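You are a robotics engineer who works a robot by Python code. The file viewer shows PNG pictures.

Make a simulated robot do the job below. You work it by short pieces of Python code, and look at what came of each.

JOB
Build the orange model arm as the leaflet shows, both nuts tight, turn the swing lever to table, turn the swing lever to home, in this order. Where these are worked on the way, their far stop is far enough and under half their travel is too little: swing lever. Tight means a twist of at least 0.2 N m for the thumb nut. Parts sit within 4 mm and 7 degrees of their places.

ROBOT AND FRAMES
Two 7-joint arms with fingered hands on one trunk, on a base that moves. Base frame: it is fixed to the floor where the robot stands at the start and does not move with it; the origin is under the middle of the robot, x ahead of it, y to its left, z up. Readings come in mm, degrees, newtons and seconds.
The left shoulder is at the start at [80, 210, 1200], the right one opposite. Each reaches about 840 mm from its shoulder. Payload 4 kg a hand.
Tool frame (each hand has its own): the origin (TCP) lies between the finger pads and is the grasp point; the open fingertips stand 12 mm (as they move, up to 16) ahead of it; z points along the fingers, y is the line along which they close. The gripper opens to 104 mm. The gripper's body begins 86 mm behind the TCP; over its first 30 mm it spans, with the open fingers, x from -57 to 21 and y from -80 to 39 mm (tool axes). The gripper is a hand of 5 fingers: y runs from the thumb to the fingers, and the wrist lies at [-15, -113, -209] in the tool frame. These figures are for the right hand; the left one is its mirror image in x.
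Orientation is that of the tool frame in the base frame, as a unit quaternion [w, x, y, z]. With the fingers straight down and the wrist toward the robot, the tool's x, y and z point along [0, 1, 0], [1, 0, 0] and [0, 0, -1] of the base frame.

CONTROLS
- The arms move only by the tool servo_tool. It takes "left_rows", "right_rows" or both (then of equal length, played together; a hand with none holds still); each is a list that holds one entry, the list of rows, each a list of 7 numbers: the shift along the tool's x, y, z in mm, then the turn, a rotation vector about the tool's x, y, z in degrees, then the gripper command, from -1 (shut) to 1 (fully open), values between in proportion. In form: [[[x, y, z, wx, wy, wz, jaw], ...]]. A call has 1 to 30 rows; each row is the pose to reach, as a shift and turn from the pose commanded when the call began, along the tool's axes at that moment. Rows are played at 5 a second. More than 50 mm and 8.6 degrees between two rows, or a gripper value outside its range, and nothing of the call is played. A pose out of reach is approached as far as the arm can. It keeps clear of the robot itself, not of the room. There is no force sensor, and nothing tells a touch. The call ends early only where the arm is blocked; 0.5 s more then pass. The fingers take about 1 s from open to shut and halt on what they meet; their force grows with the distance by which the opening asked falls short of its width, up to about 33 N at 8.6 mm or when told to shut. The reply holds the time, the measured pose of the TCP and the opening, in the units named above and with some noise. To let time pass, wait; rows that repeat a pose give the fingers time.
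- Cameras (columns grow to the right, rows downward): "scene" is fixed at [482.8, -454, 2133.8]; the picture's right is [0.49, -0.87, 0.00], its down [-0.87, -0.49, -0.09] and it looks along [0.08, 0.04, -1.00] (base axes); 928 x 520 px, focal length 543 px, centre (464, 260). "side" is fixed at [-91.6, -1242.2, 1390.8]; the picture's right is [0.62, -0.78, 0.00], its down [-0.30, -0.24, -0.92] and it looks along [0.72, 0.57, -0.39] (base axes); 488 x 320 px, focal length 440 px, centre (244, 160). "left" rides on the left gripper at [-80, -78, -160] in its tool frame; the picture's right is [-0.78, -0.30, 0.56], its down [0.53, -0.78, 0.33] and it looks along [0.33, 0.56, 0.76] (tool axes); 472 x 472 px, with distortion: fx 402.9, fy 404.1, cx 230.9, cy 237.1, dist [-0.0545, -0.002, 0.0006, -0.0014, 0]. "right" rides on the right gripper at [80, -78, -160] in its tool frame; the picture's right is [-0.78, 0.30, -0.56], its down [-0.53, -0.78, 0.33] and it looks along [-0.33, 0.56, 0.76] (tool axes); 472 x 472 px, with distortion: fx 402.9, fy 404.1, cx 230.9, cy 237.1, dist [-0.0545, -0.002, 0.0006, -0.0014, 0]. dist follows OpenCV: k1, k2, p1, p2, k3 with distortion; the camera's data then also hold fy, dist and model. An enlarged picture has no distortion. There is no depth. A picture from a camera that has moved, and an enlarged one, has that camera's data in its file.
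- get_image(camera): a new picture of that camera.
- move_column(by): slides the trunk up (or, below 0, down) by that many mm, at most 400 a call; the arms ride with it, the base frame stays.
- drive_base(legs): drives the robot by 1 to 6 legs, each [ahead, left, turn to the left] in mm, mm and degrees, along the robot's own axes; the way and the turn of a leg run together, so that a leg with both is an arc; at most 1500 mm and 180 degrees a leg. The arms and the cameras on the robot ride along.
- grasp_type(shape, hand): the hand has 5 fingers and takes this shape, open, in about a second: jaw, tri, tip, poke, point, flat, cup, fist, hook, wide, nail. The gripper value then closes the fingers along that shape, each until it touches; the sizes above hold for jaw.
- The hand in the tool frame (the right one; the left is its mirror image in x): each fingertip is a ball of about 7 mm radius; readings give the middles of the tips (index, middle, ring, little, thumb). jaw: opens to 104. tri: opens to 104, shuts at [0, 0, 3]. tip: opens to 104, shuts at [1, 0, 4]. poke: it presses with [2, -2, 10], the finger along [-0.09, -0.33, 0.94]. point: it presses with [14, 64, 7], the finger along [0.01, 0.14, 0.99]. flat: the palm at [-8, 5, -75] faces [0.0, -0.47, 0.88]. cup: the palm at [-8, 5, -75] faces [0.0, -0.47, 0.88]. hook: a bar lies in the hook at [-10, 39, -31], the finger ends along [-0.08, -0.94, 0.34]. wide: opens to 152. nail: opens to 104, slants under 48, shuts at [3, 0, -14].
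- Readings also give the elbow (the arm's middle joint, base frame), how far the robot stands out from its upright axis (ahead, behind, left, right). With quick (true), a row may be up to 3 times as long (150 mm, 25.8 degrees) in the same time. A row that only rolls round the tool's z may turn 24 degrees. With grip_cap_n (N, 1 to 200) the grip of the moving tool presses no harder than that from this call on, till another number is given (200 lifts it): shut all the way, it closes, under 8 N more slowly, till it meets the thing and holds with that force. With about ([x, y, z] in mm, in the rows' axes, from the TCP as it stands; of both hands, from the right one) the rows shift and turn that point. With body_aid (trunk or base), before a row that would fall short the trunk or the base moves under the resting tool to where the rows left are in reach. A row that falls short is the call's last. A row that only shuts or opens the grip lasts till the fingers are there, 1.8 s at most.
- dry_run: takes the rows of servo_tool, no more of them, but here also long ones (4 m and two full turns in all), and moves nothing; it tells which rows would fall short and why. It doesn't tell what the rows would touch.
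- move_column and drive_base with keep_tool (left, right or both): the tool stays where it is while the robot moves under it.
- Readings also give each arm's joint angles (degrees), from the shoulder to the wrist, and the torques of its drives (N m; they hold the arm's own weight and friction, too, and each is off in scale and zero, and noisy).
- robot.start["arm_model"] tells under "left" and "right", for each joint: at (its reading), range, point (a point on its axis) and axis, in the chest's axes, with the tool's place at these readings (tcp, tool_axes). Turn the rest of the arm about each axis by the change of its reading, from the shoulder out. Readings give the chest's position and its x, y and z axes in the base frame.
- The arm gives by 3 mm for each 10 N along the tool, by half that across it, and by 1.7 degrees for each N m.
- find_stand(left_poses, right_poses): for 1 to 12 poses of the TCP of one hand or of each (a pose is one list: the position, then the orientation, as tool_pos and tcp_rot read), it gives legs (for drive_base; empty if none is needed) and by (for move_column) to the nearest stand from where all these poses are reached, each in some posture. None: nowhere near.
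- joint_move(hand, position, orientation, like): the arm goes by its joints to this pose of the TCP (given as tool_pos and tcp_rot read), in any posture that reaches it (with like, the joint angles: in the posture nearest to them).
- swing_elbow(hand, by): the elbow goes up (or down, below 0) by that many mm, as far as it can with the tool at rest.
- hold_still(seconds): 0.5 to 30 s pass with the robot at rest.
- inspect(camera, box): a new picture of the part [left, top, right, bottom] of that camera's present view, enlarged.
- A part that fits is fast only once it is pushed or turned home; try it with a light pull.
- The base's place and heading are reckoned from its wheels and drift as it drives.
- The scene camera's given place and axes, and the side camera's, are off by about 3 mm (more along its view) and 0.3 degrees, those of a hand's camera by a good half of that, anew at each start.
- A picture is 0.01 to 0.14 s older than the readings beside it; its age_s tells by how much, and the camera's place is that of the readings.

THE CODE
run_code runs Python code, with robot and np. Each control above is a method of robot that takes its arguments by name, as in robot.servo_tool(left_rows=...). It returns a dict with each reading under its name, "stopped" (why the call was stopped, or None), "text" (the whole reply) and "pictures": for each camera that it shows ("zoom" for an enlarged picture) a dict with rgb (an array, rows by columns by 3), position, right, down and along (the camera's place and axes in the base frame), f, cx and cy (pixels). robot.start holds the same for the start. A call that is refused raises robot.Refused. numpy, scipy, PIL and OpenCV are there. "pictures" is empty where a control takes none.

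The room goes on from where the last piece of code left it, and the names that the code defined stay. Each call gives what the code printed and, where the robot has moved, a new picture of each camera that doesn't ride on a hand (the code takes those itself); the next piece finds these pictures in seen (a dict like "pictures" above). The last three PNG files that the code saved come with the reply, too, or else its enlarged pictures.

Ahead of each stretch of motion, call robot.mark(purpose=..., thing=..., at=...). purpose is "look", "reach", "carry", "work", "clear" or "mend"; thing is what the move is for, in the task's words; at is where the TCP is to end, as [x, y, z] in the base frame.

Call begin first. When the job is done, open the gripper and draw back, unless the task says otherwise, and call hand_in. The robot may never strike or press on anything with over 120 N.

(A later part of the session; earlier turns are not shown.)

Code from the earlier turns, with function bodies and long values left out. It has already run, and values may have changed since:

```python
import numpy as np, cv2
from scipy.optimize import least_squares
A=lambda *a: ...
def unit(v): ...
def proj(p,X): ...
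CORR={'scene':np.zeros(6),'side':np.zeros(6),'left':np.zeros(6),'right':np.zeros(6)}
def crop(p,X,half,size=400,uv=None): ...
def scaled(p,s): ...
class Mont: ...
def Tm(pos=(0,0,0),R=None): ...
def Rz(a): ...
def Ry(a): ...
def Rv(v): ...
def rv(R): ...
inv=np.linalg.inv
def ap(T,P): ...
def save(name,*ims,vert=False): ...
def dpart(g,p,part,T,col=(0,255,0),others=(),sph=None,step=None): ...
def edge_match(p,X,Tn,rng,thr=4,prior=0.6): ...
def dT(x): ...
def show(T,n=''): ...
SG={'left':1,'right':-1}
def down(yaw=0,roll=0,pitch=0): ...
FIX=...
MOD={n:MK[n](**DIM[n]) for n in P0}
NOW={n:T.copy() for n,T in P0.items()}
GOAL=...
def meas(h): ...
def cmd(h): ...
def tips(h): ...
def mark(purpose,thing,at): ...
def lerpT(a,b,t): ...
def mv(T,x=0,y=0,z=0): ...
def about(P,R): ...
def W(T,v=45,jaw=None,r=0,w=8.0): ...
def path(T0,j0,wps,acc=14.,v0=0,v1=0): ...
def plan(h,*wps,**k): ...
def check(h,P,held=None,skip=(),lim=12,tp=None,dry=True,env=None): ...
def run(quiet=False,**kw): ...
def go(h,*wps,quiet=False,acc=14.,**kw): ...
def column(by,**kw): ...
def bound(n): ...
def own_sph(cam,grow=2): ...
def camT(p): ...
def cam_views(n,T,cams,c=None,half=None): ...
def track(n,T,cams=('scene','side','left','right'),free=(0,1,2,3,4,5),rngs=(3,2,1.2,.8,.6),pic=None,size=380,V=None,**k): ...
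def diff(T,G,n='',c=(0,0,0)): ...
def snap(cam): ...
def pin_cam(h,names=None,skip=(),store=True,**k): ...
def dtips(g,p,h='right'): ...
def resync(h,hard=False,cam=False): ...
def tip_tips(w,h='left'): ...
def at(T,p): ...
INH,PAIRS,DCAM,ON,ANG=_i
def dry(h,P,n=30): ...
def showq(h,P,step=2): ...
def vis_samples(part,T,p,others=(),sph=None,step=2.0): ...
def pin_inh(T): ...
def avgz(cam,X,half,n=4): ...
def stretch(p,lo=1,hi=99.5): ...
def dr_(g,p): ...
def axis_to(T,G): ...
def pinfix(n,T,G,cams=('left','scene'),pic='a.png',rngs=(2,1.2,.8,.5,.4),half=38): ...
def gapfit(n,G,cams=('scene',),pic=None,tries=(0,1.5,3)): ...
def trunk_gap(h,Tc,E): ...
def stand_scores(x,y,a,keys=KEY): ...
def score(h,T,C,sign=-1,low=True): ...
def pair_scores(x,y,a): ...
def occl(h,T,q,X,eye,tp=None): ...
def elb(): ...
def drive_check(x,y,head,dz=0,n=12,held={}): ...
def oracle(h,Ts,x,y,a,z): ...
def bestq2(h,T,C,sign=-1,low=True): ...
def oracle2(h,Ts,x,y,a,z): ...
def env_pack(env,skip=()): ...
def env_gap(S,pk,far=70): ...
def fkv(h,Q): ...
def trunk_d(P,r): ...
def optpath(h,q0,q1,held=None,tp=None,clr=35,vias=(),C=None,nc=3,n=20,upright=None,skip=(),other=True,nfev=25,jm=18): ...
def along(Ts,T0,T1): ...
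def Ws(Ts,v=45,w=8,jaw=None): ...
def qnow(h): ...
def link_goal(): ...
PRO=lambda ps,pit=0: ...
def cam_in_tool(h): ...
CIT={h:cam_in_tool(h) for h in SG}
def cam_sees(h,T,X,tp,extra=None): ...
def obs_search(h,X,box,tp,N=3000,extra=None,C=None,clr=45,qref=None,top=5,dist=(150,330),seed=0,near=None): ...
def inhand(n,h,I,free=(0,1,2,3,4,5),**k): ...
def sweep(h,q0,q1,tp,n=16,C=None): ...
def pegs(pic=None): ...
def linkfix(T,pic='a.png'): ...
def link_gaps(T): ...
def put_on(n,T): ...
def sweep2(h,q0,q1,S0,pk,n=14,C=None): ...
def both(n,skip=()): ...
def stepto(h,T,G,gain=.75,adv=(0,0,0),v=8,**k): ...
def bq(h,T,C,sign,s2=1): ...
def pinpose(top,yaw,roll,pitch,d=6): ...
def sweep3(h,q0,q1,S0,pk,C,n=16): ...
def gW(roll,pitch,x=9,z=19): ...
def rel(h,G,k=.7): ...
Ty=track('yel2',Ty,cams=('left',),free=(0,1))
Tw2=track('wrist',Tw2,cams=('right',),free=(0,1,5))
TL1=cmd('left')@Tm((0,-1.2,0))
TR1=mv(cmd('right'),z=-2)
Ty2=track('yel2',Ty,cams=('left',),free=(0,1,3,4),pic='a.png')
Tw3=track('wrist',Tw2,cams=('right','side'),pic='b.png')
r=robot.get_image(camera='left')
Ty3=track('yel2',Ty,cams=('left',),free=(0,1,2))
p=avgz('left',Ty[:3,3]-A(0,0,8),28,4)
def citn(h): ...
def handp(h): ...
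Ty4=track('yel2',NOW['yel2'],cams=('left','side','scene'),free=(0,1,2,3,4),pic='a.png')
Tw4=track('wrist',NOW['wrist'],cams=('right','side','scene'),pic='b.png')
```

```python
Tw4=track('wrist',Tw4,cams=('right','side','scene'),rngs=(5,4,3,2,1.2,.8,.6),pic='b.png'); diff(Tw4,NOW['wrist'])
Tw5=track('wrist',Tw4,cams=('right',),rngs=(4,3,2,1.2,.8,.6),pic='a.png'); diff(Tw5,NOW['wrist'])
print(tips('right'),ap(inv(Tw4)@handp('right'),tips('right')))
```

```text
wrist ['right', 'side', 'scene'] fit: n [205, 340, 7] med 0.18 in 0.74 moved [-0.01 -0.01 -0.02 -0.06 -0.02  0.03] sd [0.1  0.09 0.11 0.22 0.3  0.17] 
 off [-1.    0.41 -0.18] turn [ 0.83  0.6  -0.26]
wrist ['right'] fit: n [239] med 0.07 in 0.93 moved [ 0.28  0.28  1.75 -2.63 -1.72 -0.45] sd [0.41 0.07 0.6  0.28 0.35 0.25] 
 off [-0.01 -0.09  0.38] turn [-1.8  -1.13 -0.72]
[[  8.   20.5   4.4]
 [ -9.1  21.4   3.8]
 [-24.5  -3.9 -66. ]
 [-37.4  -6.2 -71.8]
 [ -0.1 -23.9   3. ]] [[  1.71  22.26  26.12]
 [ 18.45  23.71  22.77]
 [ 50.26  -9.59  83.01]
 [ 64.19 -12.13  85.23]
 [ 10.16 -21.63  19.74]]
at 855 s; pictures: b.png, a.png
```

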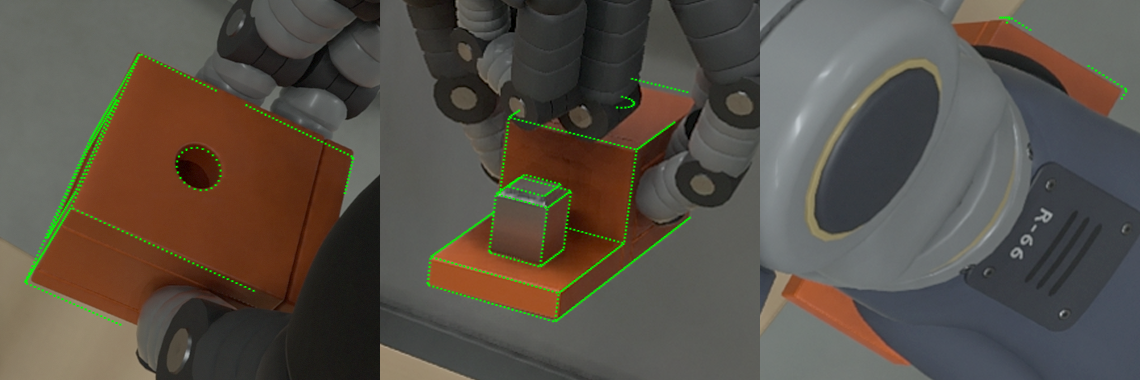

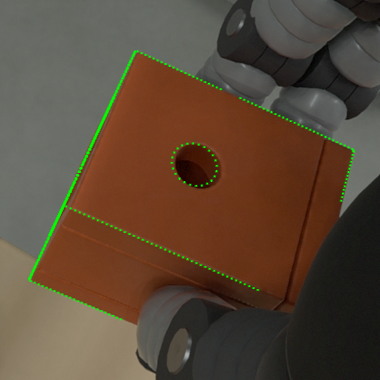

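```python
def fit2(part,T,V,sig,others=(),rngs=(3,2,1.2,.8,.6),centre=(0,0,0),free=(0,1,2,3,4,5),verbose=True):
    """pose fit with a free shift for every picture (sig: its sd in mm)"""
    free=list(free); nf=len(free); x=np.zeros(nf+3*len(V)); T0=T.copy(); c=ap(T0,centre)
    def pose(x): v=np.zeros(6); v[free]=x[:nf]; return Tm(c)@dT(v)@Tm(-c)@T0
    for rng in rngs:
        T=pose(x); D=[]
        for i,p in enumerate(V):
            Ti=mv(T,*x[nf+3*i:nf+3*i+3]); xs,ts,cn,ok=vis_samples(part,Ti,p,others,None,1.5)
            if ok.sum()>=3: D.append((i,p,xs[ok])+edge_match(p,ap(Ti,xs[ok]),ts[ok]@T[:3,:3].T,rng))
        def res(x):
            T=pose(x); r=[((proj(p,ap(T,xs)+x[nf+3*i:nf+3*i+3])-uv)*n).sum(1)*mm*w for i,p,xs,uv,n,w,mm in D]
            return np.concatenate(r+[x[:nf]*.06,x[nf:]/np.repeat(sig,3)*.5])
        s=least_squares(res,x,loss='cauchy',f_scale=max(.15,rng/4),max_nfev=25); x=s.x
    r=res(x)[:-len(x)]; w=np.concatenate([d[5] for d in D]); sd=np.sqrt(np.diag(np.linalg.pinv(s.jac.T@s.jac)))*.5
    if verbose: print('fit2: n',[int((d[5]>.5).sum()) for d in D],'med %.2f in %.2f'%(np.median(np.abs(r[w>.5])),np.mean(np.abs(r[w>.5])<.35)),'moved',x[:nf],'sd',sd[:nf],'shifts',x[nf:].reshape(-1,3).round(1).tolist())
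    return pose(x),x[nf:].reshape(-1,3)
def track2(n,T,cams=('scene','side','left','right'),free=(0,1,2,3,4,5),rngs=(3,2,1.2,.8,.6),pic=None,size=380,sh=1.):
    V=cam_views(n,T,cams); oth=[(MOD[q],NOW[q]) for q in NOW if q!=n and np.linalg.norm(NOW[q][:3,3]-T[:3,3])<450]+[FIX['stab']]
    for p in V: p['sph']=own_sph(p['cam'],2.5)
    print(n,[p['cam'] for p in V],end=' '); T2,S=fit2(MOD[n],T,V,[(sh if p['cam'] in SG else .2) for p in V],oth,rngs,bound(n)[0],free)
    if pic:
        c,r=bound(n); Mont([crop(p,ap(T2,c),r*1.05,size) if p['cam'] not in SG else scaled(p,size/472) for p in V],4,pic,lambda g,p,i:dpart(g,p,MOD[n],mv(T2,*S[i]),others=oth,sph=V[i]['sph']),.7)
    SHIFT.clear(); SHIFT.update({p['cam']:s for p,s in zip(V,S)}); return T2
SHIFT={}
Tw4=track2('wrist',Tw5,cams=('right','side'),pic='b.png'); diff(Tw4,NOW['wrist']); show(Tw4)
```

```text
wrist ['right', 'side'] fit2: n [235, 345] med 0.09 in 0.86 moved [-3.72  5.13 -4.99  1.53  1.06  1.21] sd [1.17 2.17 1.03 0.17 0.33 0.16] shifts [[3.6, -5.4, 4.9], [-0.0, 0.0, -0.0]]
 off [-4.56  5.46 -3.91] turn [-0.26 -0.07  0.49]
 pos [581.96 254.72 165.93] ypr [-82.17   0.12   0.96]
at 855 s; pictures: b.png
```

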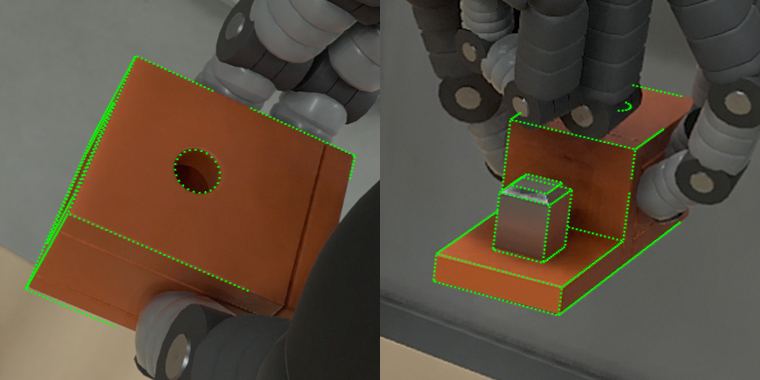

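```python
def fit2(part,T,V,sig,others=(),rngs=(3,2,1.2,.8,.6),centre=(0,0,0),free=(0,1,2,3,4,5),verbose=True):
    free=list(free); nf=len(free); x=np.zeros(nf+3*len(V)); T0=T.copy(); c=ap(T0,centre); NR=150
    def pose(x): v=np.zeros(6); v[free]=x[:nf]; return Tm(c)@dT(v)@Tm(-c)@T0
    for rng in rngs:
        T=pose(x); D=[]
        for i,p in enumerate(V):
            Ti=mv(T,*x[nf+3*i:nf+3*i+3]); xs,ts,cn,ok=vis_samples(part,Ti,p,others,None,1.5)
            if ok.sum()>=3: D.append((i,p,xs[ok])+edge_match(p,ap(Ti,xs[ok]),ts[ok]@T[:3,:3].T,rng))
        def res(x):
            T=pose(x); r=[((proj(p,ap(T,xs)+x[nf+3*i:nf+3*i+3])-uv)*n).sum(1)*mm*w for i,p,xs,uv,n,w,mm in D]
            return np.concatenate(r+[x[:nf]*.06,np.tile(x[nf:]/np.repeat(sig,3)*.5/np.sqrt(NR),NR)])
        s=least_squares(res,x,loss='cauchy',f_scale=max(.15,rng/4),max_nfev=25); x=s.x
    w=np.concatenate([d[5] for d in D]); r=res(x)[:len(w)]; sd=np.sqrt(np.diag(np.linalg.pinv(s.jac.T@s.jac)))*.5; FITQ[0]=np.sum((np.abs(r)<.3)&(w>.5))
    if verbose: print('fit2: n',[int((d[5]>.5).sum()) for d in D],'med %.2f in %.2f'%(np.median(np.abs(r[w>.5])),np.mean(np.abs(r[w>.5])<.35)),FITQ,'moved',x[:nf],'sd',sd[:nf],'shifts',x[nf:].reshape(-1,3).round(1).tolist())
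    return pose(x),x[nf:].reshape(-1,3)
FITQ=[0]
best=None
for a in (-6,-3,0,3):
    Tx=track2('wrist',NOW['wrist']@about((10,0,20),Ry(a)),cams=('right','side')); show(Tx)
    if best is None or FITQ[0]>best[0]: best=(FITQ[0],Tx)
Tw4=track2('wrist',best[1],cams=('right','side'),pic='b.png',size=600)
```

```text
wrist ['right', 'side'] fit2: n [155, 168] med 0.17 in 0.75 [np.int64(215)] moved [-0.63  0.36 -0.94  2.89 -0.49 -1.16] sd [0.5  0.84 0.44 0.29 0.33 0.34] shifts [[0.0, 0.0, 0.7], [-0.0, -0.0, -0.0]]
 pos [586.81 248.51 169.09] ypr [-83.98  -2.8    1.75]
wrist ['right', 'side'] fit2: n [233, 348] med 0.13 in 0.86 [np.int64(464)] moved [-1.12 -0.03 -1.94  2.58 -0.13  0.51] sd [0.5  0.84 0.44 0.19 0.33 0.19] shifts [[1.2, 0.4, 1.3], [-0.0, -0.0, -0.0]]
 pos [585.37 248.97 168.46] ypr [-82.22  -0.07   1.39]
wrist ['right', 'side'] fit2: n [233, 349] med 0.14 in 0.86 [np.int64(444)] moved [-1.13 -0.2  -1.13 -0.39 -0.41  0.44] sd [0.51 0.85 0.44 0.22 0.34 0.2 ] shifts [[1.1, 0.4, 1.4], [-0.0, -0.0, -0.0]]
 pos [585.33 248.93 168.52] ypr [-82.23  -0.06   1.27]
wrist ['right', 'side'] fit2: n [233, 346] med 0.14 in 0.87 [np.int64(463)] moved [-1.15 -0.33 -0.43 -3.33 -0.96  0.4 ] sd [0.51 0.84 0.45 0.22 0.32 0.19] shifts [[1.2, 0.4, 1.3], [-0.0, -0.0, -0.0]]
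 pos [585.33 248.98 168.49] ypr [-82.2   -0.04   1.43]
wrist ['right', 'side'] fit2: n [233, 347] med 0.14 in 0.86 [np.int64(468)] moved [-0.04  0.01  0.01  0.04 -0.04 -0.  ] sd [0.5  0.84 0.45 0.22 0.33 0.19] shifts [[1.2, 0.4, 1.3], [-0.0, -0.0, -0.0]]
at 855 s; pictures: b.png
```

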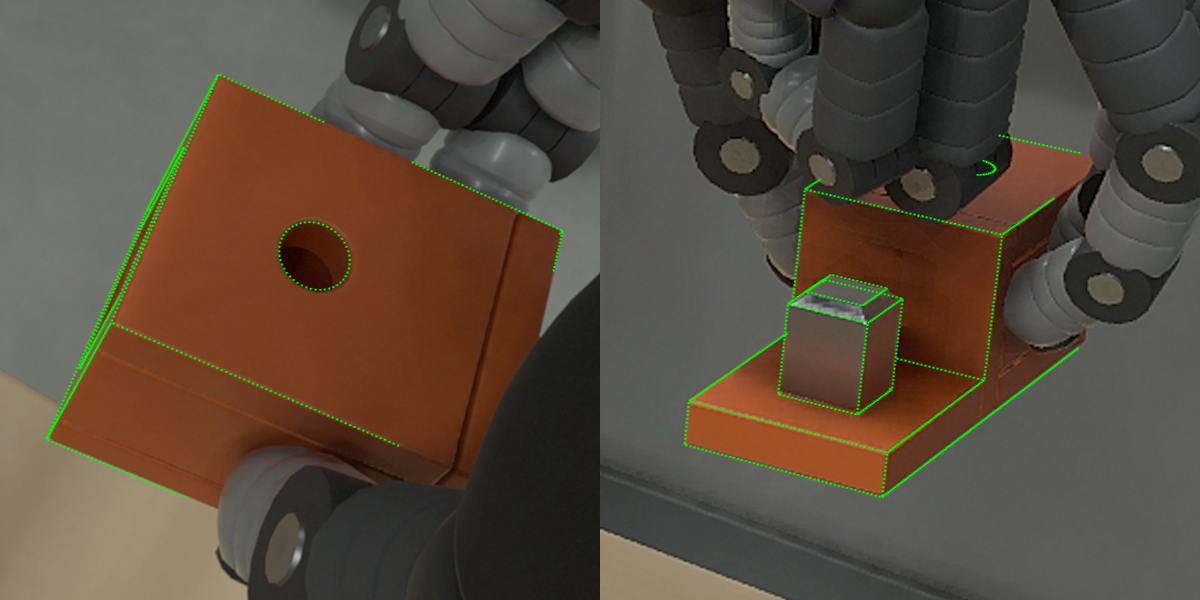

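```python
NOW['wrist']=Tw4; INH['wrist']=inv(handp('right'))@mv(Tw4,*SHIFT['right'])
h='left'
Ty4=track('yel2',NOW['yel2'],cams=('left',),free=(0,1,3,4)); NOW['yel2']=Ty4; INH['yel2']=inv(handp(h))@Ty4; print(INH['yel2'].round(3))
def pin_tool(G,I,yaw):
    """tool pose that sets a round part (in-hand pose I) on the axis of G, the hand turned to yaw"""
    T=Tm(R=down(yaw)); Z=(T@I)[:3,2]; c=np.cross(Z,G[:3,2]); T=Tm(R=Rv(unit(c)*np.degrees(np.arcsin(np.linalg.norm(c))))@T[:3,:3]); T[:3,3]=G[:3,3]-(T@I)[:3,3]; return T
GY=GOAL['yel2']=NOW['elbow']@Tm((17.1,0,57.9+16)); print(GY.round(3))
PY=pin_tool(GY,INH['yel2'],-48); HY=pin_tool(GY@Tm((0,0,26+13)),INH['yel2'],-48); c0=cmd(h)
P=plan(h,W(at(lerpT(c0,HY,.3),(-165,85,395)),v=45,r=90),W(at(lerpT(c0,HY,.9),(35,5,412)),v=45,r=30),W(HY,v=18))
check(h,P,held=('yel2',INH['yel2']),lim=45); showq(h,P,2); print(dry(h,P+[(PY,0)]))
```

```text
yel2 ['left'] fit: n [80] med 0.07 in 0.94 moved [-0.26 -0.19  0.23  1.08] sd [0.14 0.15 0.52 0.47] 
[[-0.97 -0.26 -0.03  1.34]
 [-0.26  0.97 -0.   -0.86]
 [ 0.03  0.01 -1.   -1.78]
 [ 0.    0.    0.    1.  ]]
[[  1.     0.     0.01  59.78]
 [ -0.     1.     0.     0.03]
 [ -0.01  -0.     1.   341.4 ]
 [  0.     0.     0.     1.  ]]
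left 13 rows; margin 20 end q [ 51.  51. -59. 106.  73. -92. -26.] gaps {'elbow/held': (13.0, 12), 'tube/held': (19.9, 12), 'tube/tip': (44.7, 12), 'elbow/tip': (42.8, 12)}
  dry: every row is in reach
   [-204.  109.  223.] [ 30  39 -14  62  23 -65 -23] 50
   [-192.  102.  275.] [ 36  42 -22  69  30 -74 -23] 41
   [-165.   87.  356.] [ 45  51 -36  78  46 -85 -21] 30
   [-98.  58. 400.] [ 49  54 -42  89  59 -93 -21] 22
   [-16.  25. 408.] [ 52  55 -50 100  70 -95 -21] 20
   [ 46.   3. 397.] [ 51  53 -56 106  74 -94 -23] 21
   [ 62.  -0. 379.] [ 51  51 -59 106  73 -92 -26] 23
every row is in reach
at 855 s; pictures: scene, side, 3342_zoom.png
```

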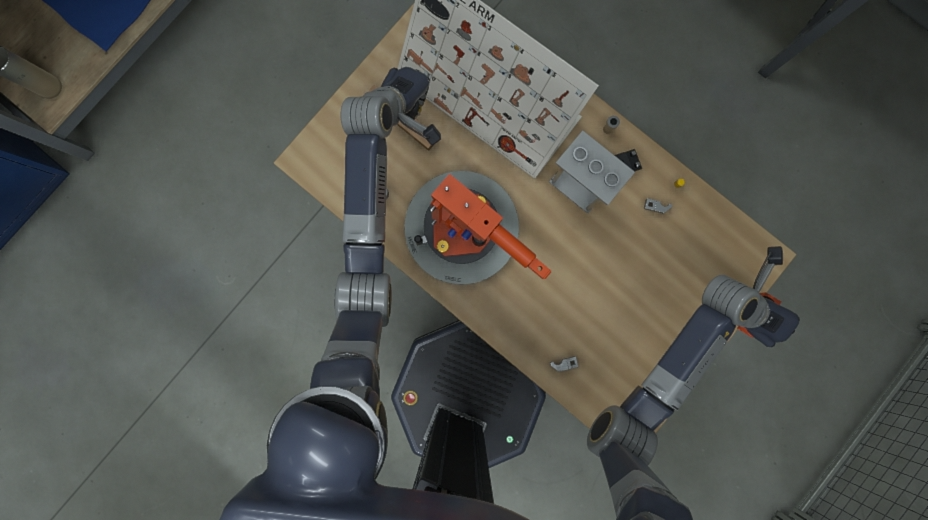

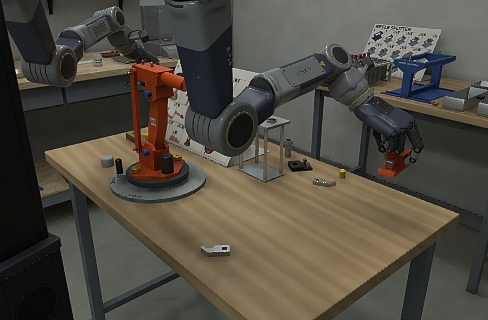

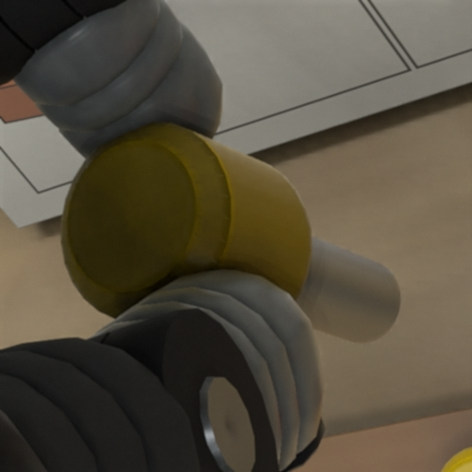

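```python
mark('carry','yellow pin',PY)
run(left=P); resync(h)
def pinoff(n,G,h,cams,pic='a.png',skip=(),L=42):
    NOW[n]=handp(h)@INH[n]; pin_cam(h,store=False,skip=(n,)+tuple(skip))
    T=track2(n,handp(h)@INH[n],cams=cams,free=(0,1,2,3,4),pic=pic,sh=.4); NOW[n]=T
    D=inv(G)@T; print('  head',D[:3,3],'tip',ap(D,(0,0,-L)),'tilt',np.degrees(D[:2,2])); return T
Ty=pinoff('yel2',GY,h,('left','side','scene'),skip=('wrist',))
```

```text
left t 858.0 at [ 64.15   1.06 376.16] off [ 2.5   1.47 -2.49] [ 0.13 -0.14 -0.27] w 11.0 q [  41.   41.  -43.  107.   63. -104.  -31.]
left sees ['base', 'elbow', 'tube', 'turn', 'jawR', 'motor', 'blue2', 'ycap', 'A2'] n 2073 med 0.17 in 0.80 delta [-0.43 -0.26 -0.27  0.06  0.2   0.03] sd [0.08 0.11 0.28 0.03 0.04 0.03]
  used [-0.43 -0.25 -0.32  0.04  0.16  0.02] hand shift [ 0.31 -0.44 -0.29]
yel2 ['left', 'side', 'scene'] fit2: n [75, 106, 23] med 0.12 in 0.91 [np.int64(177)] moved [-0.07 -0.5   0.52 -0.13  0.28] sd [0.27 0.21 0.25 0.45 0.42] shifts [[-0.0, 0.2, 0.1], [-0.0, -0.1, -0.0], [0.0, 0.0, 0.0]]
  head [ 4.86 -0.11 38.66] tip [ 4.71 -0.32 -3.34] tilt [0.21 0.29]
at 858 s; pictures: scene, side, a.png
```

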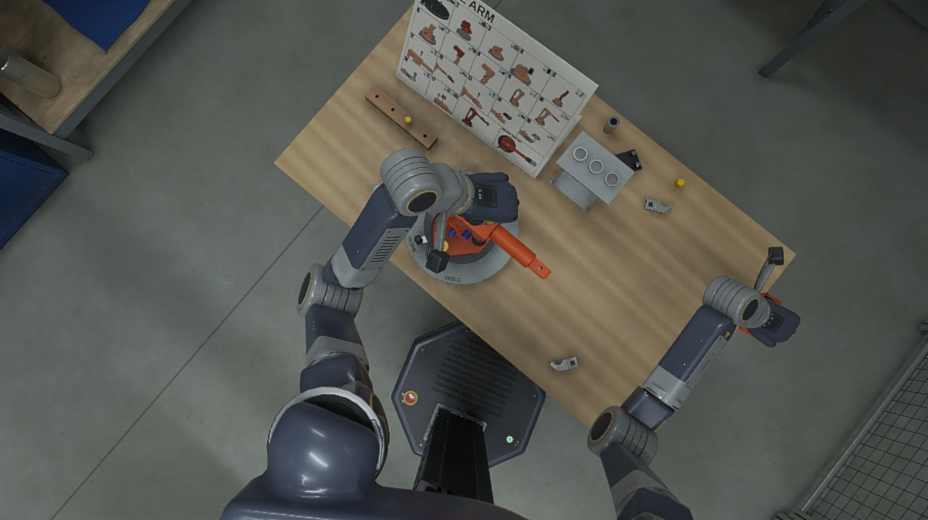

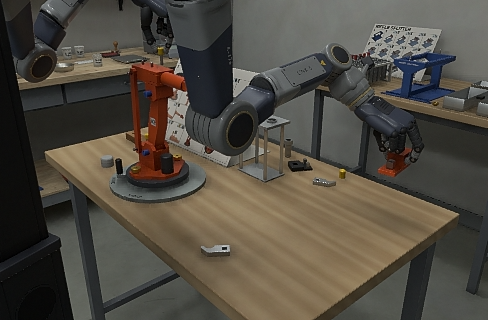

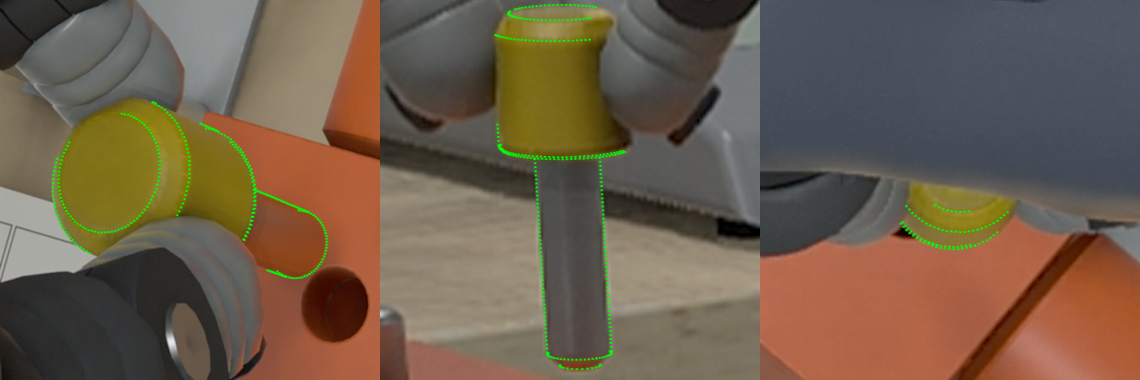

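```python
INH['yel2']=inv(handp(h))@mv(Ty,*SHIFT['left'])
def pinstep(h,T,G,zgap,gain=.75,v=6,L=42,tilt=True,**k):
    """G: seated pose; zgap: how far above it the part is to be"""
    D=inv(G)@T; tip=ap(D,(0,0,-L)); d=G[:3,:3]@A(-tip[0]*gain,-tip[1]*gain,zgap-D[2,3])
    c=np.cross(T[:3,2],G[:3,2]); R=Rv(np.degrees(c)*(.8 if tilt and np.linalg.norm(c)>.008 else 0))
    return go(h,W(Tm(d)@about(ap(T,(0,0,-L)),R)@cmd(h),v=v),**k)
pinstep(h,Ty,GY,26+3,.72); resync(h)
Ty=pinoff('yel2',GY,h,('left','side'),skip=('wrist',))
```

```text
left t 859.0 at [ 62.39   1.76 369.56] off [2.11 0.82 2.63] [ 0.02 -0.04 -0.07] w 11.0 q [  42.   40.  -44.  106.   63. -103.  -32.]
left sees ['base', 'elbow', 'tube', 'turn', 'jawR', 'motor', 'blue2', 'ycap', 'A2'] n 2043 med 0.17 in 0.79 delta [-1.56  0.46  0.24  0.03  0.13  0.  ] sd [0.08 0.11 0.27 0.03 0.04 0.02]
  used [-1.55  0.47  0.2   0.03  0.13  0.  ] hand shift [-0.99  0.32  0.23]
yel2 ['left', 'side'] fit2: n [66, 106] med 0.09 in 0.94 [np.int64(156)] moved [-0.13 -0.24  0.02  0.06  0.03] sd [0.39 0.31 0.24 0.45 0.4 ] shifts [[0.1, 0.1, 0.1], [-0.0, -0.0, -0.0]]
  head [ 1.75  0.89 30.88] tip [  1.6    0.74 -11.12] tilt [0.2 0.2]
at 859 s; pictures: scene, side, a.png
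```

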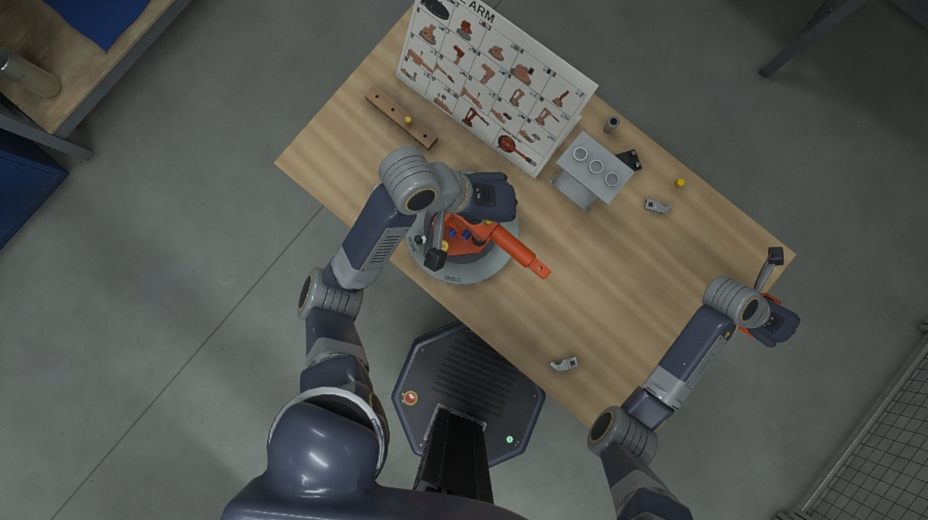

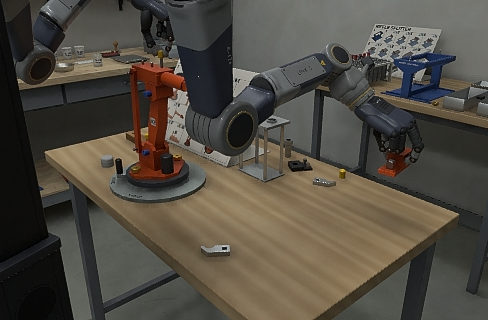

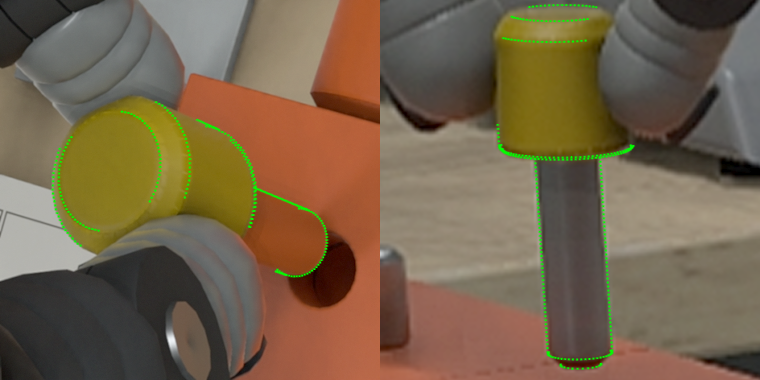

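```python
pinstep(h,Ty,GY,26+1.0,1.0,v=4); resync(h)
Ty=pinoff('yel2',GY,h,('left','side'),skip=('wrist',))
```

```text
left t 859.6 at [ 59.53  -0.39 365.16] off [-0.01 -0.96  0.5 ] [ 0.02 -0.   -0.04] w 11.0 q [  42.   39.  -44.  106.   62. -103.  -33.]
left sees ['base', 'elbow', 'tube', 'turn', 'jawR', 'motor', 'blue2', 'ycap', 'A2'] n 2048 med 0.17 in 0.79 delta [ 1.06  0.27  1.41  0.14 -0.02 -0.05] sd [0.08 0.12 0.27 0.03 0.04 0.02]
  used [ 1.05  0.33  1.21  0.13 -0.05 -0.04] hand shift [ 0.79 -0.2   0.99]
yel2 ['left', 'side'] fit2: n [65, 101] med 0.12 in 0.86 [np.int64(140)] moved [-0.12 -0.31  0.04 -0.05 -0.12] sd [0.39 0.32 0.26 0.5  0.44] shifts [[0.1, 0.2, 0.1], [-0.0, -0.0, -0.0]]
  head [-0.85 -0.37 26.42] tip [ -0.83  -0.6  -15.58] tilt [-0.02  0.32]
at 860 s; pictures: scene, side, a.png
```

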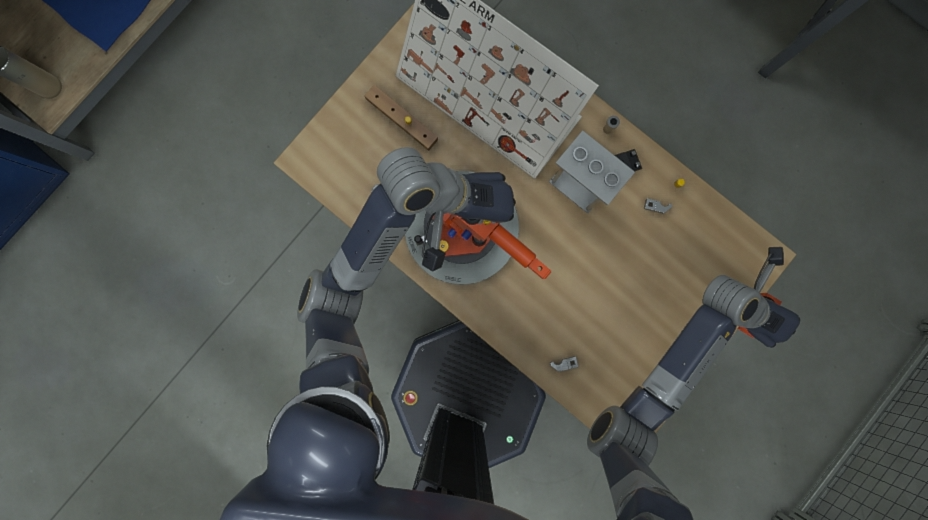

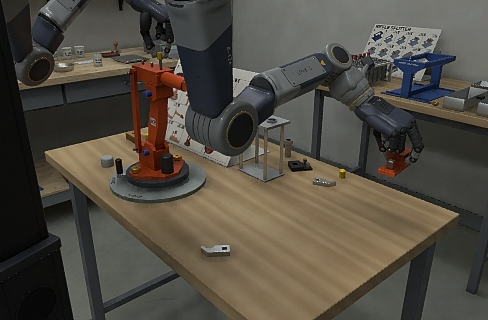

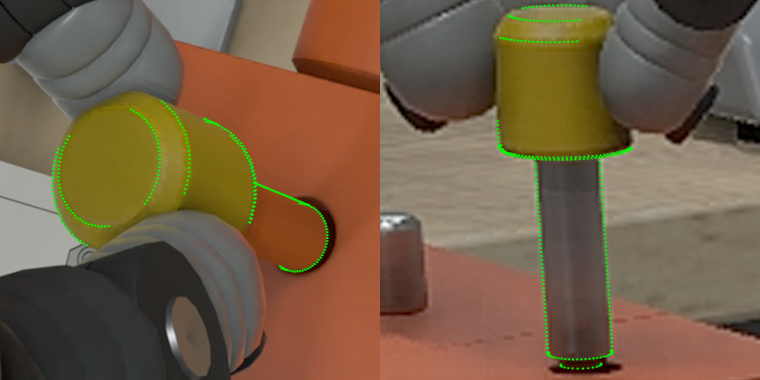

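```python
mark('work','yellow pin',PY)
ax=GY[:3,2]; c1=mv(cmd(h),.4,.4,0)
go(h,W(mv(c1,*(-ax*3)),v=3),W(mv(c1,*(-ax*13)),v=4))
Ty=pinoff('yel2',GY,h,('left','side'),skip=('wrist',))
```

```text
left t 861.5 at [ 58.1   -0.94 352.86] off [-1.7  -1.54  0.93] [ 0.02  0.   -0.02] w 11.0 q [  43.   37.  -45.  106.   61. -102.  -36.]
left sees ['base', 'tube', 'turn', 'elbow', 'jawR', 'motor', 'blue2', 'A2', 'ycap'] n 1961 med 0.20 in 0.71 delta [-0.82  0.12  0.81 -0.09  0.11 -0.11] sd [0.1  0.13 0.33 0.03 0.05 0.03]
  used [-0.81  0.18  0.6  -0.07  0.1  -0.1 ] hand shift [-0.54  0.55  0.77]
yel2 ['left', 'side'] fit2: n [46, 62] med 0.12 in 0.91 [np.int64(96)] moved [-0.01 -0.42  0.12  0.38 -0.68] sd [0.42 0.34 0.29 0.95 0.77] shifts [[0.1, 0.2, 0.2], [-0.0, -0.1, -0.0]]
  head [-1.38 -0.81 13.95] tip [ -1.    -0.74 -28.05] tilt [-0.52 -0.1 ]
at 861 s; pictures: scene, side, a.png
```

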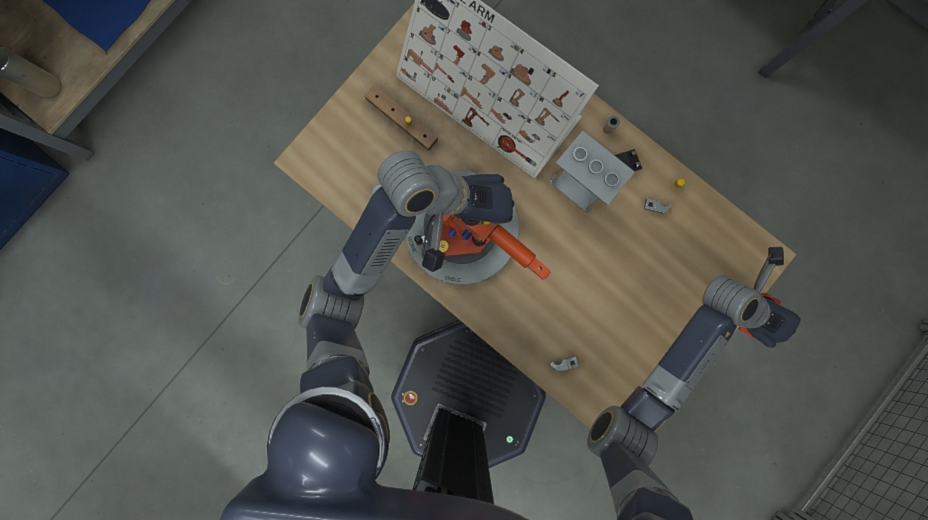

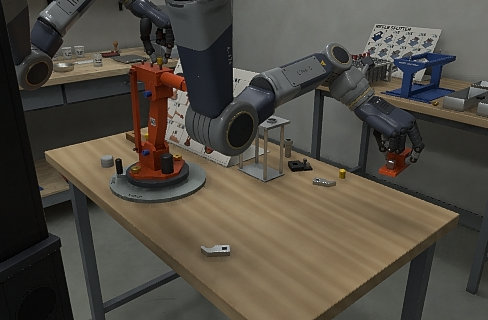

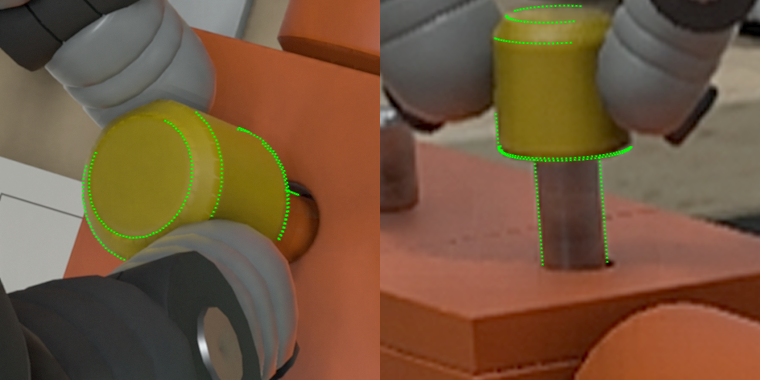

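```python
c1=mv(cmd(h),.9,.6,0)
go(h,W(mv(c1,*(-ax*10)),v=6),W(mv(c1,*(-ax*17)),v=3))
Ty=pinoff('yel2',GY,h,('left','side'),skip=('wrist',))
X=GY[:3,3]-A(0,0,12); save('b.png',stretch(crop(avgz('side',X,25,4),X,24,500))['rgb'])
```

```text
left t 863.0 at [ 62.17   0.63 337.06] off [ 1.61 -0.55  2.12] [0.12 0.05 0.09] w 9.4 q [  44.   34.  -46.  105.   59. -100.  -38.]
left sees ['base', 'tube', 'turn', 'elbow', 'jawR', 'motor', 'A2', 'blue2', 'ycap'] n 2007 med 0.17 in 0.80 delta [-0.22 -0.54  0.38 -0.1  -0.    0.03] sd [0.09 0.11 0.24 0.02 0.04 0.02]
  used [-0.21 -0.51  0.3  -0.09 -0.    0.03] hand shift [-0.17 -0.2   0.42]
yel2 ['left', 'side'] fit2: n [36, 25] med 0.12 in 0.87 [np.int64(52)] moved [-0.46  0.56  0.75  2.09 -0.06] sd [0.64 0.95 0.32 2.14 1.56] shifts [[0.0, 0.0, 0.1], [-0.0, -0.0, -0.0]]
  head [-0.39  0.22 -0.34] tip [ -0.4    1.67 -42.31] tilt [ 0.   -1.97]
at 863 s; pictures: scene, side, a.png, b.png
```

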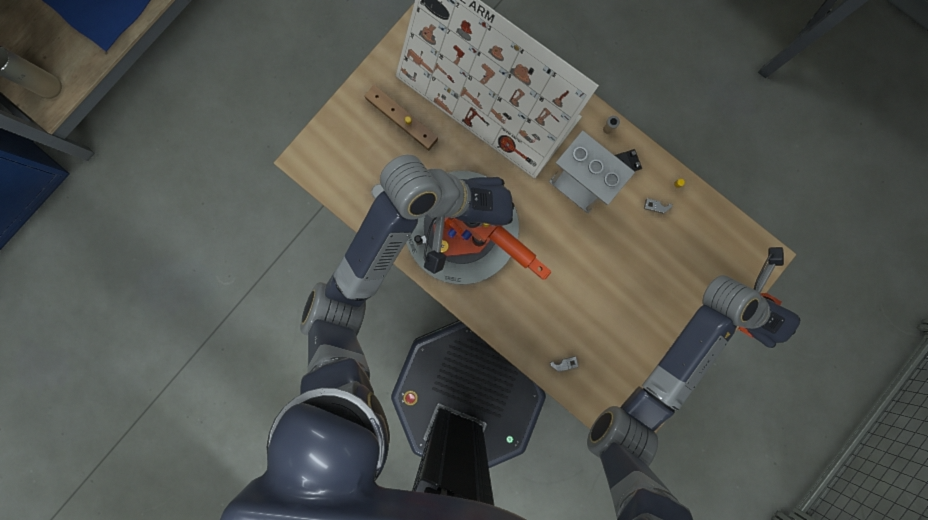

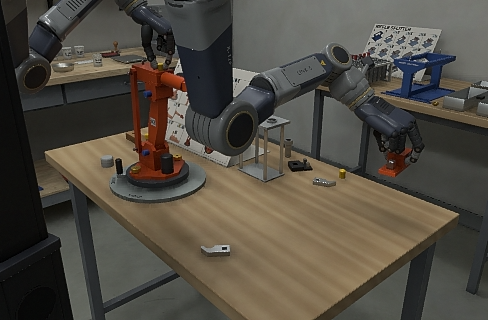

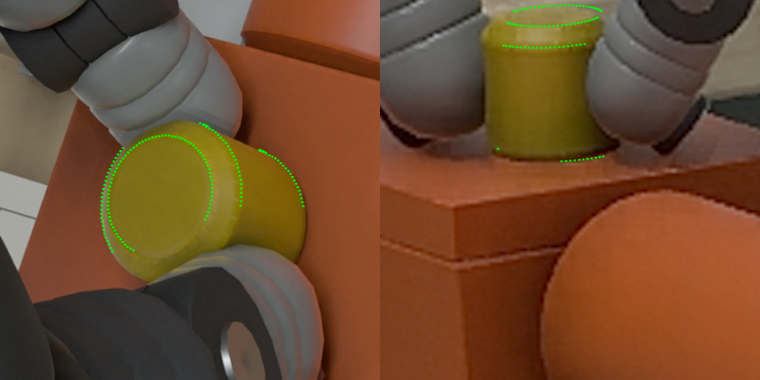

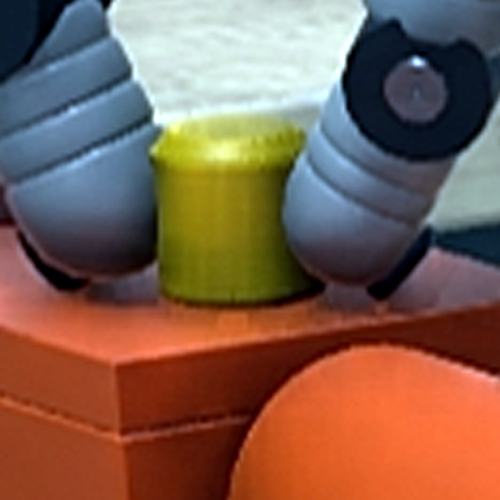

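```python
h='left'; c0=cmd(h); c1=mv(c0,z=2.5); LU=Tm((40,-10,400),Rz(-5)@c0[:3,:3])
Xs=A([(205,0,305),(235,-17,290),(235,17,325),(180,0,315)])
for T in (mv(c0,z=60),LU,Tm((20,-20,400),Rz(-12)@c0[:3,:3]),Tm((20,-20,400),Rz(10)@c0[:3,:3])): print(cam_sees(h,T,Xs,tip_tips(32,h)),(T@CIT[h])[:3,3].round())
# the right hand's fit path, checked before I choose where the left waits
GWg=NOW['tube']@Tm((63.3,0,-17.2)); PW=GWg@inv(INH['wrist']); HW=GWg@Tm((37.6+16,0,0))@inv(INH['wrist']); r0=cmd('right')
PR=plan('right',W(at(lerpT(r0,HW,.55),(400,165,310)),v=48,r=110),W(mv(HW,x=30,y=12),v=40,r=28),W(HW,v=15))
check('right',PR,held=('wrist',INH['wrist']),lim=40); showq('right',PR,2); print(dry('right',PR+[(lerpT(HW,mv(PW,x=-6),s),0) for s in (.33,.66,1)]))
```

```text
(np.float64(54.57718949669926), np.float64(5.49036585680998)) [  56. -107.  559.]
(np.float64(53.462082561893), np.float64(7.932094397238124)) [  25. -118.  564.]
(np.float64(50.74649205920335), np.float64(7.1543234751814175)) [  -8. -125.  564.]
(np.float64(62.0326245048938), np.float64(1.3701519835168128)) [  34. -128.  564.]
right 15 rows; margin 18 end q [-46.  -2.   0. 126. -31. -88.  60.] gaps {'tube/held': (18.1, 14), 'tube/tip': (30.2, 14)}
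  dry: every row is in reach
   [582. 238. 196.] [  5  21   7  76 -47 -81  93] 34
   [541. 222. 222.] [  5  16   0  87 -43 -83  86] 32
   [478. 196. 261.] [ -2  11   0 101 -39 -85  74] 30
   [418. 163. 292.] [-10   8   0 111 -34 -87  65] 28
   [363. 115. 309.] [-18   3   0 120 -30 -87  58] 27
   [315.  56. 312.] [-29  -3   0 127 -28 -86  56] 20
   [271.  10. 312.] [-41  -5   0 128 -29 -86  57] 19
   [250.  -1. 312.] [-46  -2   0 126 -31 -88  60] 21
every row is in reach
at 863 s; pictures: scene, side
```

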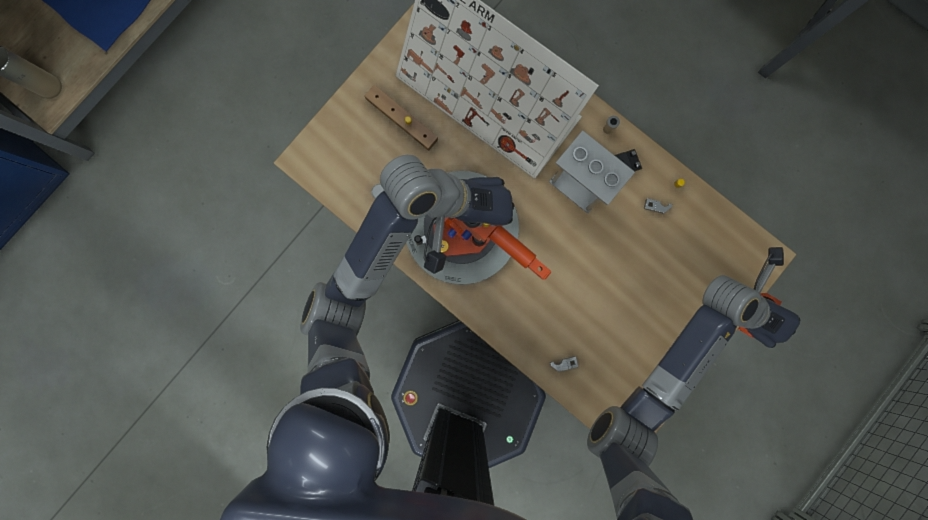

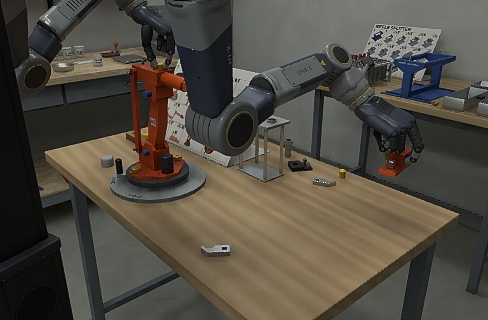

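```python
LU=Tm((15,-15,398),Rz(-8)@c0[:3,:3])
mark('clear','yellow pin',LU)
P=[(c1,22),(c1,32)]+path(c1,32,[W(mv(c1,z=38),v=20,r=22),W(LU,v=30)])
check(h,P,tp=lambda j:tip_tips(j,h),lim=20,dry=False)
run(left=P); resync(h)
put_on('yel2',GY)
pin_cam(h,store=True,skip=('wrist','tube','elbow','yel2'))
Te2=track2('elbow',NOW['elbow'],cams=('scene','side','left'),sh=.4); diff(Te2,NOW['elbow']); NOW['elbow']=Te2
T2=track2('tube',NOW['tube'],cams=('scene','side','left'),sh=.4,pic='a.png'); diff(T2,NOW['tube'],c=(80,0,0)); show(T2)
Ty=track2('yel2',Te2@Tm((17.1,0,73.9)),cams=('side','left','scene'),free=(0,1,2),pic='b.png'); print((inv(Te2)@Ty)[:3,3])
```

```text
left 8 rows; margin 19 end q [ 58.  59. -60. 100.  87. -94. -39.] gaps {'tube/tip': (6.3, 0), 'yel2/tip': (2.1, 0), 'elbow/tip': (1.5, 1)}
left t 865.6 at [ 13.38 -15.81 395.68] off [-1.62 -0.81 -2.32] [0.07 0.17 0.16] w 31.1 q [  52.   51.  -49.  101.   79. -104.  -40.]
left sees ['base', 'turn', 'link', 'jawR', 'A2', 'blue2', 'ycap', 'nut2', 'blue1'] n 2249 med 0.19 in 0.78 delta [ 0.12 -0.08  1.57 -0.11  0.1   0.04] sd [0.07 0.13 0.5  0.06 0.05 0.03]
  used [ 0.07  0.01  0.61 -0.03  0.03  0.03] hand shift [0.27 0.16 0.7 ]
elbow ['scene', 'side', 'left'] fit2: n [222, 592, 465] med 0.12 in 0.88 [np.int64(1082)] moved [-0.1   0.28  0.05  0.16  0.05  0.04] sd [0.21 0.17 0.21 0.08 0.07 0.06] shifts [[0.3, 0.1, 0.0], [-0.1, -0.2, -0.1], [-0.6, 0.3, 0.4]]
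 off [-0.13  0.37  0.05] turn [0.16 0.05 0.04]
tube ['scene', 'side', 'left'] fit2: n [413, 98, 306] med 0.10 in 0.90 [np.int64(698)] moved [-0.05  0.23 -0.23  0.36 -0.32 -0.13] sd [0.19 0.17 0.22 0.33 0.17 0.07] shifts [[0.1, 0.0, 0.0], [-0.0, -0.1, -0.1], [-0.4, 0.3, 0.3]]
 off [-0.05  0.06  0.2 ] turn [ 0.36 -0.32 -0.13]
 pos [121.78  -0.26 306.84] ypr [-0.59  1.03  0.3 ]
yel2 ['side', 'left', 'scene'] fit2: n [83, 87, 84] med 0.12 in 0.93 [np.int64(223)] moved [-0.42 -0.28  0.18] sd [0.23 0.2  0.24] shifts [[-0.1, -0.1, -0.0], [-0.7, 0.4, 0.4], [0.1, 0.1, 0.0]]
[16.67 -0.28 74.07]
at 866 s; pictures: scene, side, a.png, b.png
```

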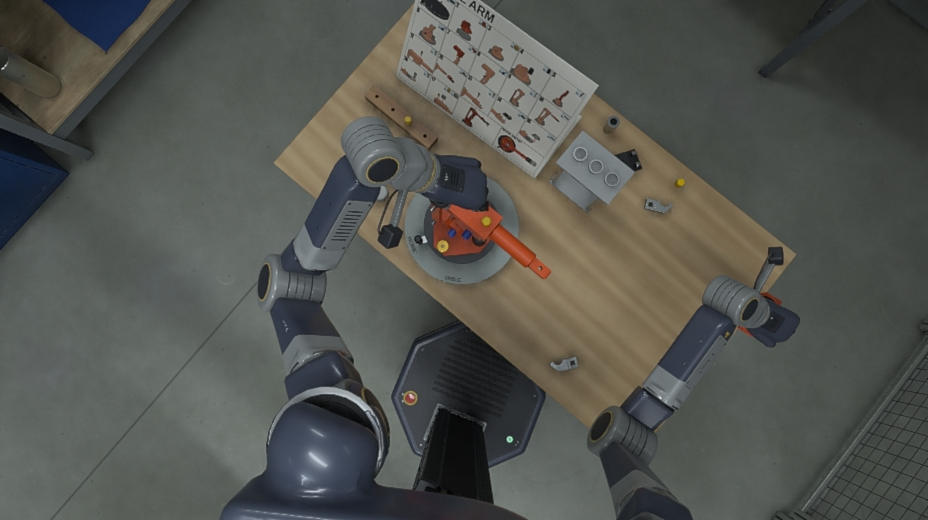

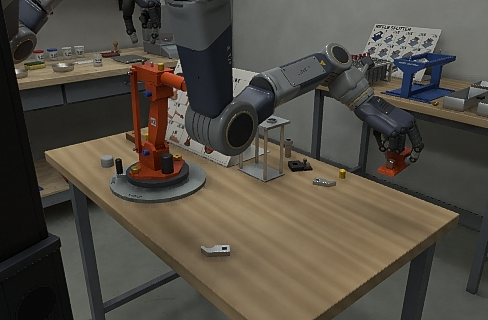

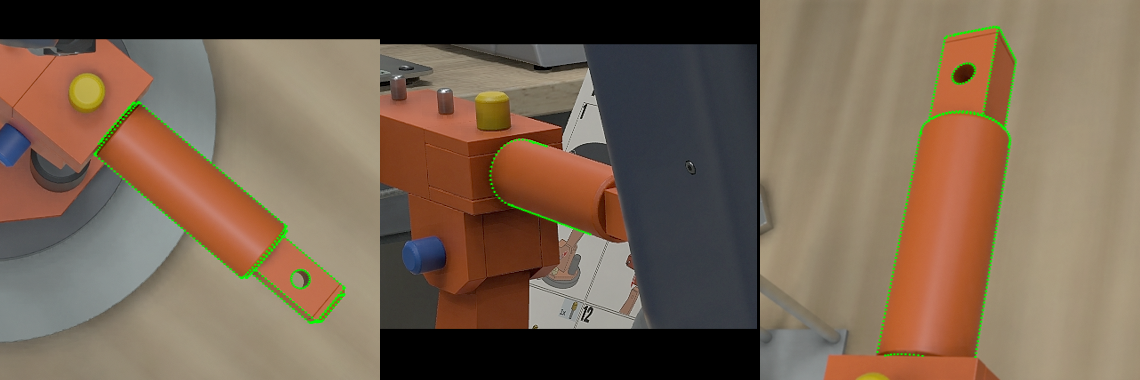

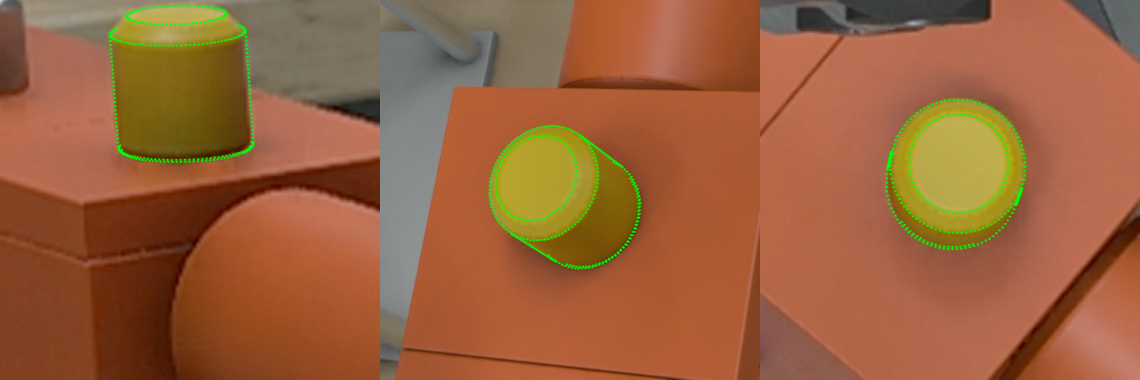

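```python
put_on('elbow',Te2); put_on('tube',T2); put_on('yel2',Ty)
h='right'
GWg=GOAL['wrist']=NOW['tube']@Tm((63.3,0,-17.2)); PW=GWg@inv(INH['wrist']); HW=GWg@Tm((37.6+17,0,0))@inv(INH['wrist']); r0=cmd('right')
PR=plan('right',W(at(lerpT(r0,HW,.55),(395,170,310)),v=48,r=110),W(mv(HW,x=28,y=14),v=40,r=28),W(HW,v=13))
check('right',PR,held=('wrist',INH['wrist']),lim=40)
mark('carry','wrist',PW)
run(right=PR); resync(h)
def partoff(n,G,h,cams,pic='a.png',c=(0,0,0),free=(0,1,2,3,4,5),skip=(),cam_fix=('left','right'),rngs=(3,2,1.2,.8,.6)):
    NOW[n]=handp(h)@INH[n]
    for k in cam_fix:
        if k in cams: pin_cam(k,store=False,skip=(n,)+tuple(skip))
    T=track2(n,handp(h)@INH[n],cams=cams,free=free,pic=pic,sh=.4,rngs=rngs); NOW[n]=T
    D=inv(G)@T; print('  off',ap(D,c)-c,'turn',rv(D)); return T
Tw=partoff('wrist',GWg,h,('scene','left','right','side'),c=(-18,0,17.2))
```

```text
right 15 rows; margin 19 end q [-46.  -3.   0. 126. -32. -88.  60.] gaps {'tube/held': (19.1, 14), 'tube/tip': (31.2, 14)}
  dry: every row is in reach
right t 869.4 at [251.19   1.1  311.81] off [ 0.59  1.75 -0.93] [-0.2   0.06 -0.47] w 26.6 q [-28.  -2. -18. 126. -33. -89.  60.]
left sees ['base', 'elbow', 'turn', 'link', 'tube', 'jawR', 'A2', 'yel2', 'blue2'] n 2849 med 0.16 in 0.80 delta [ 0.   -0.18  0.71  0.04  0.13  0.04] sd [0.06 0.1  0.23 0.03 0.03 0.03]
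  used [-0.   -0.13  0.56  0.03  0.1   0.03] hand shift [ 0.42 -0.29  0.61]
right sees ['tube', 'grip', 'foot'] n 685 med 0.12 in 0.86 delta [ 1.94 -0.14 -1.42 -0.05  0.04 -0.11] sd [0.17 0.39 0.63 0.04 0.05 0.05]
  used [ 1.95 -0.37 -1.11 -0.07 -0.02 -0.09] hand shift [ 1.7  -0.35 -0.92]
wrist ['scene', 'left', 'right', 'side'] fit2: n [229, 345, 240, 74] med 0.10 in 0.91 [np.int64(787)] moved [-0.27  0.02  0.63  0.28 -0.08  0.58] sd [0.18 0.17 0.25 0.19 0.12 0.12] shifts [[0.2, 0.1, 0.0], [-0.2, 0.0, -0.4], [-0.2, -0.0, -0.1], [-0.1, -0.1, 0.1]]
  off [55.9  -0.02  1.61] turn [ 0.24 -0.04  0.14]
at 869 s; pictures: scene, side, a.png
```

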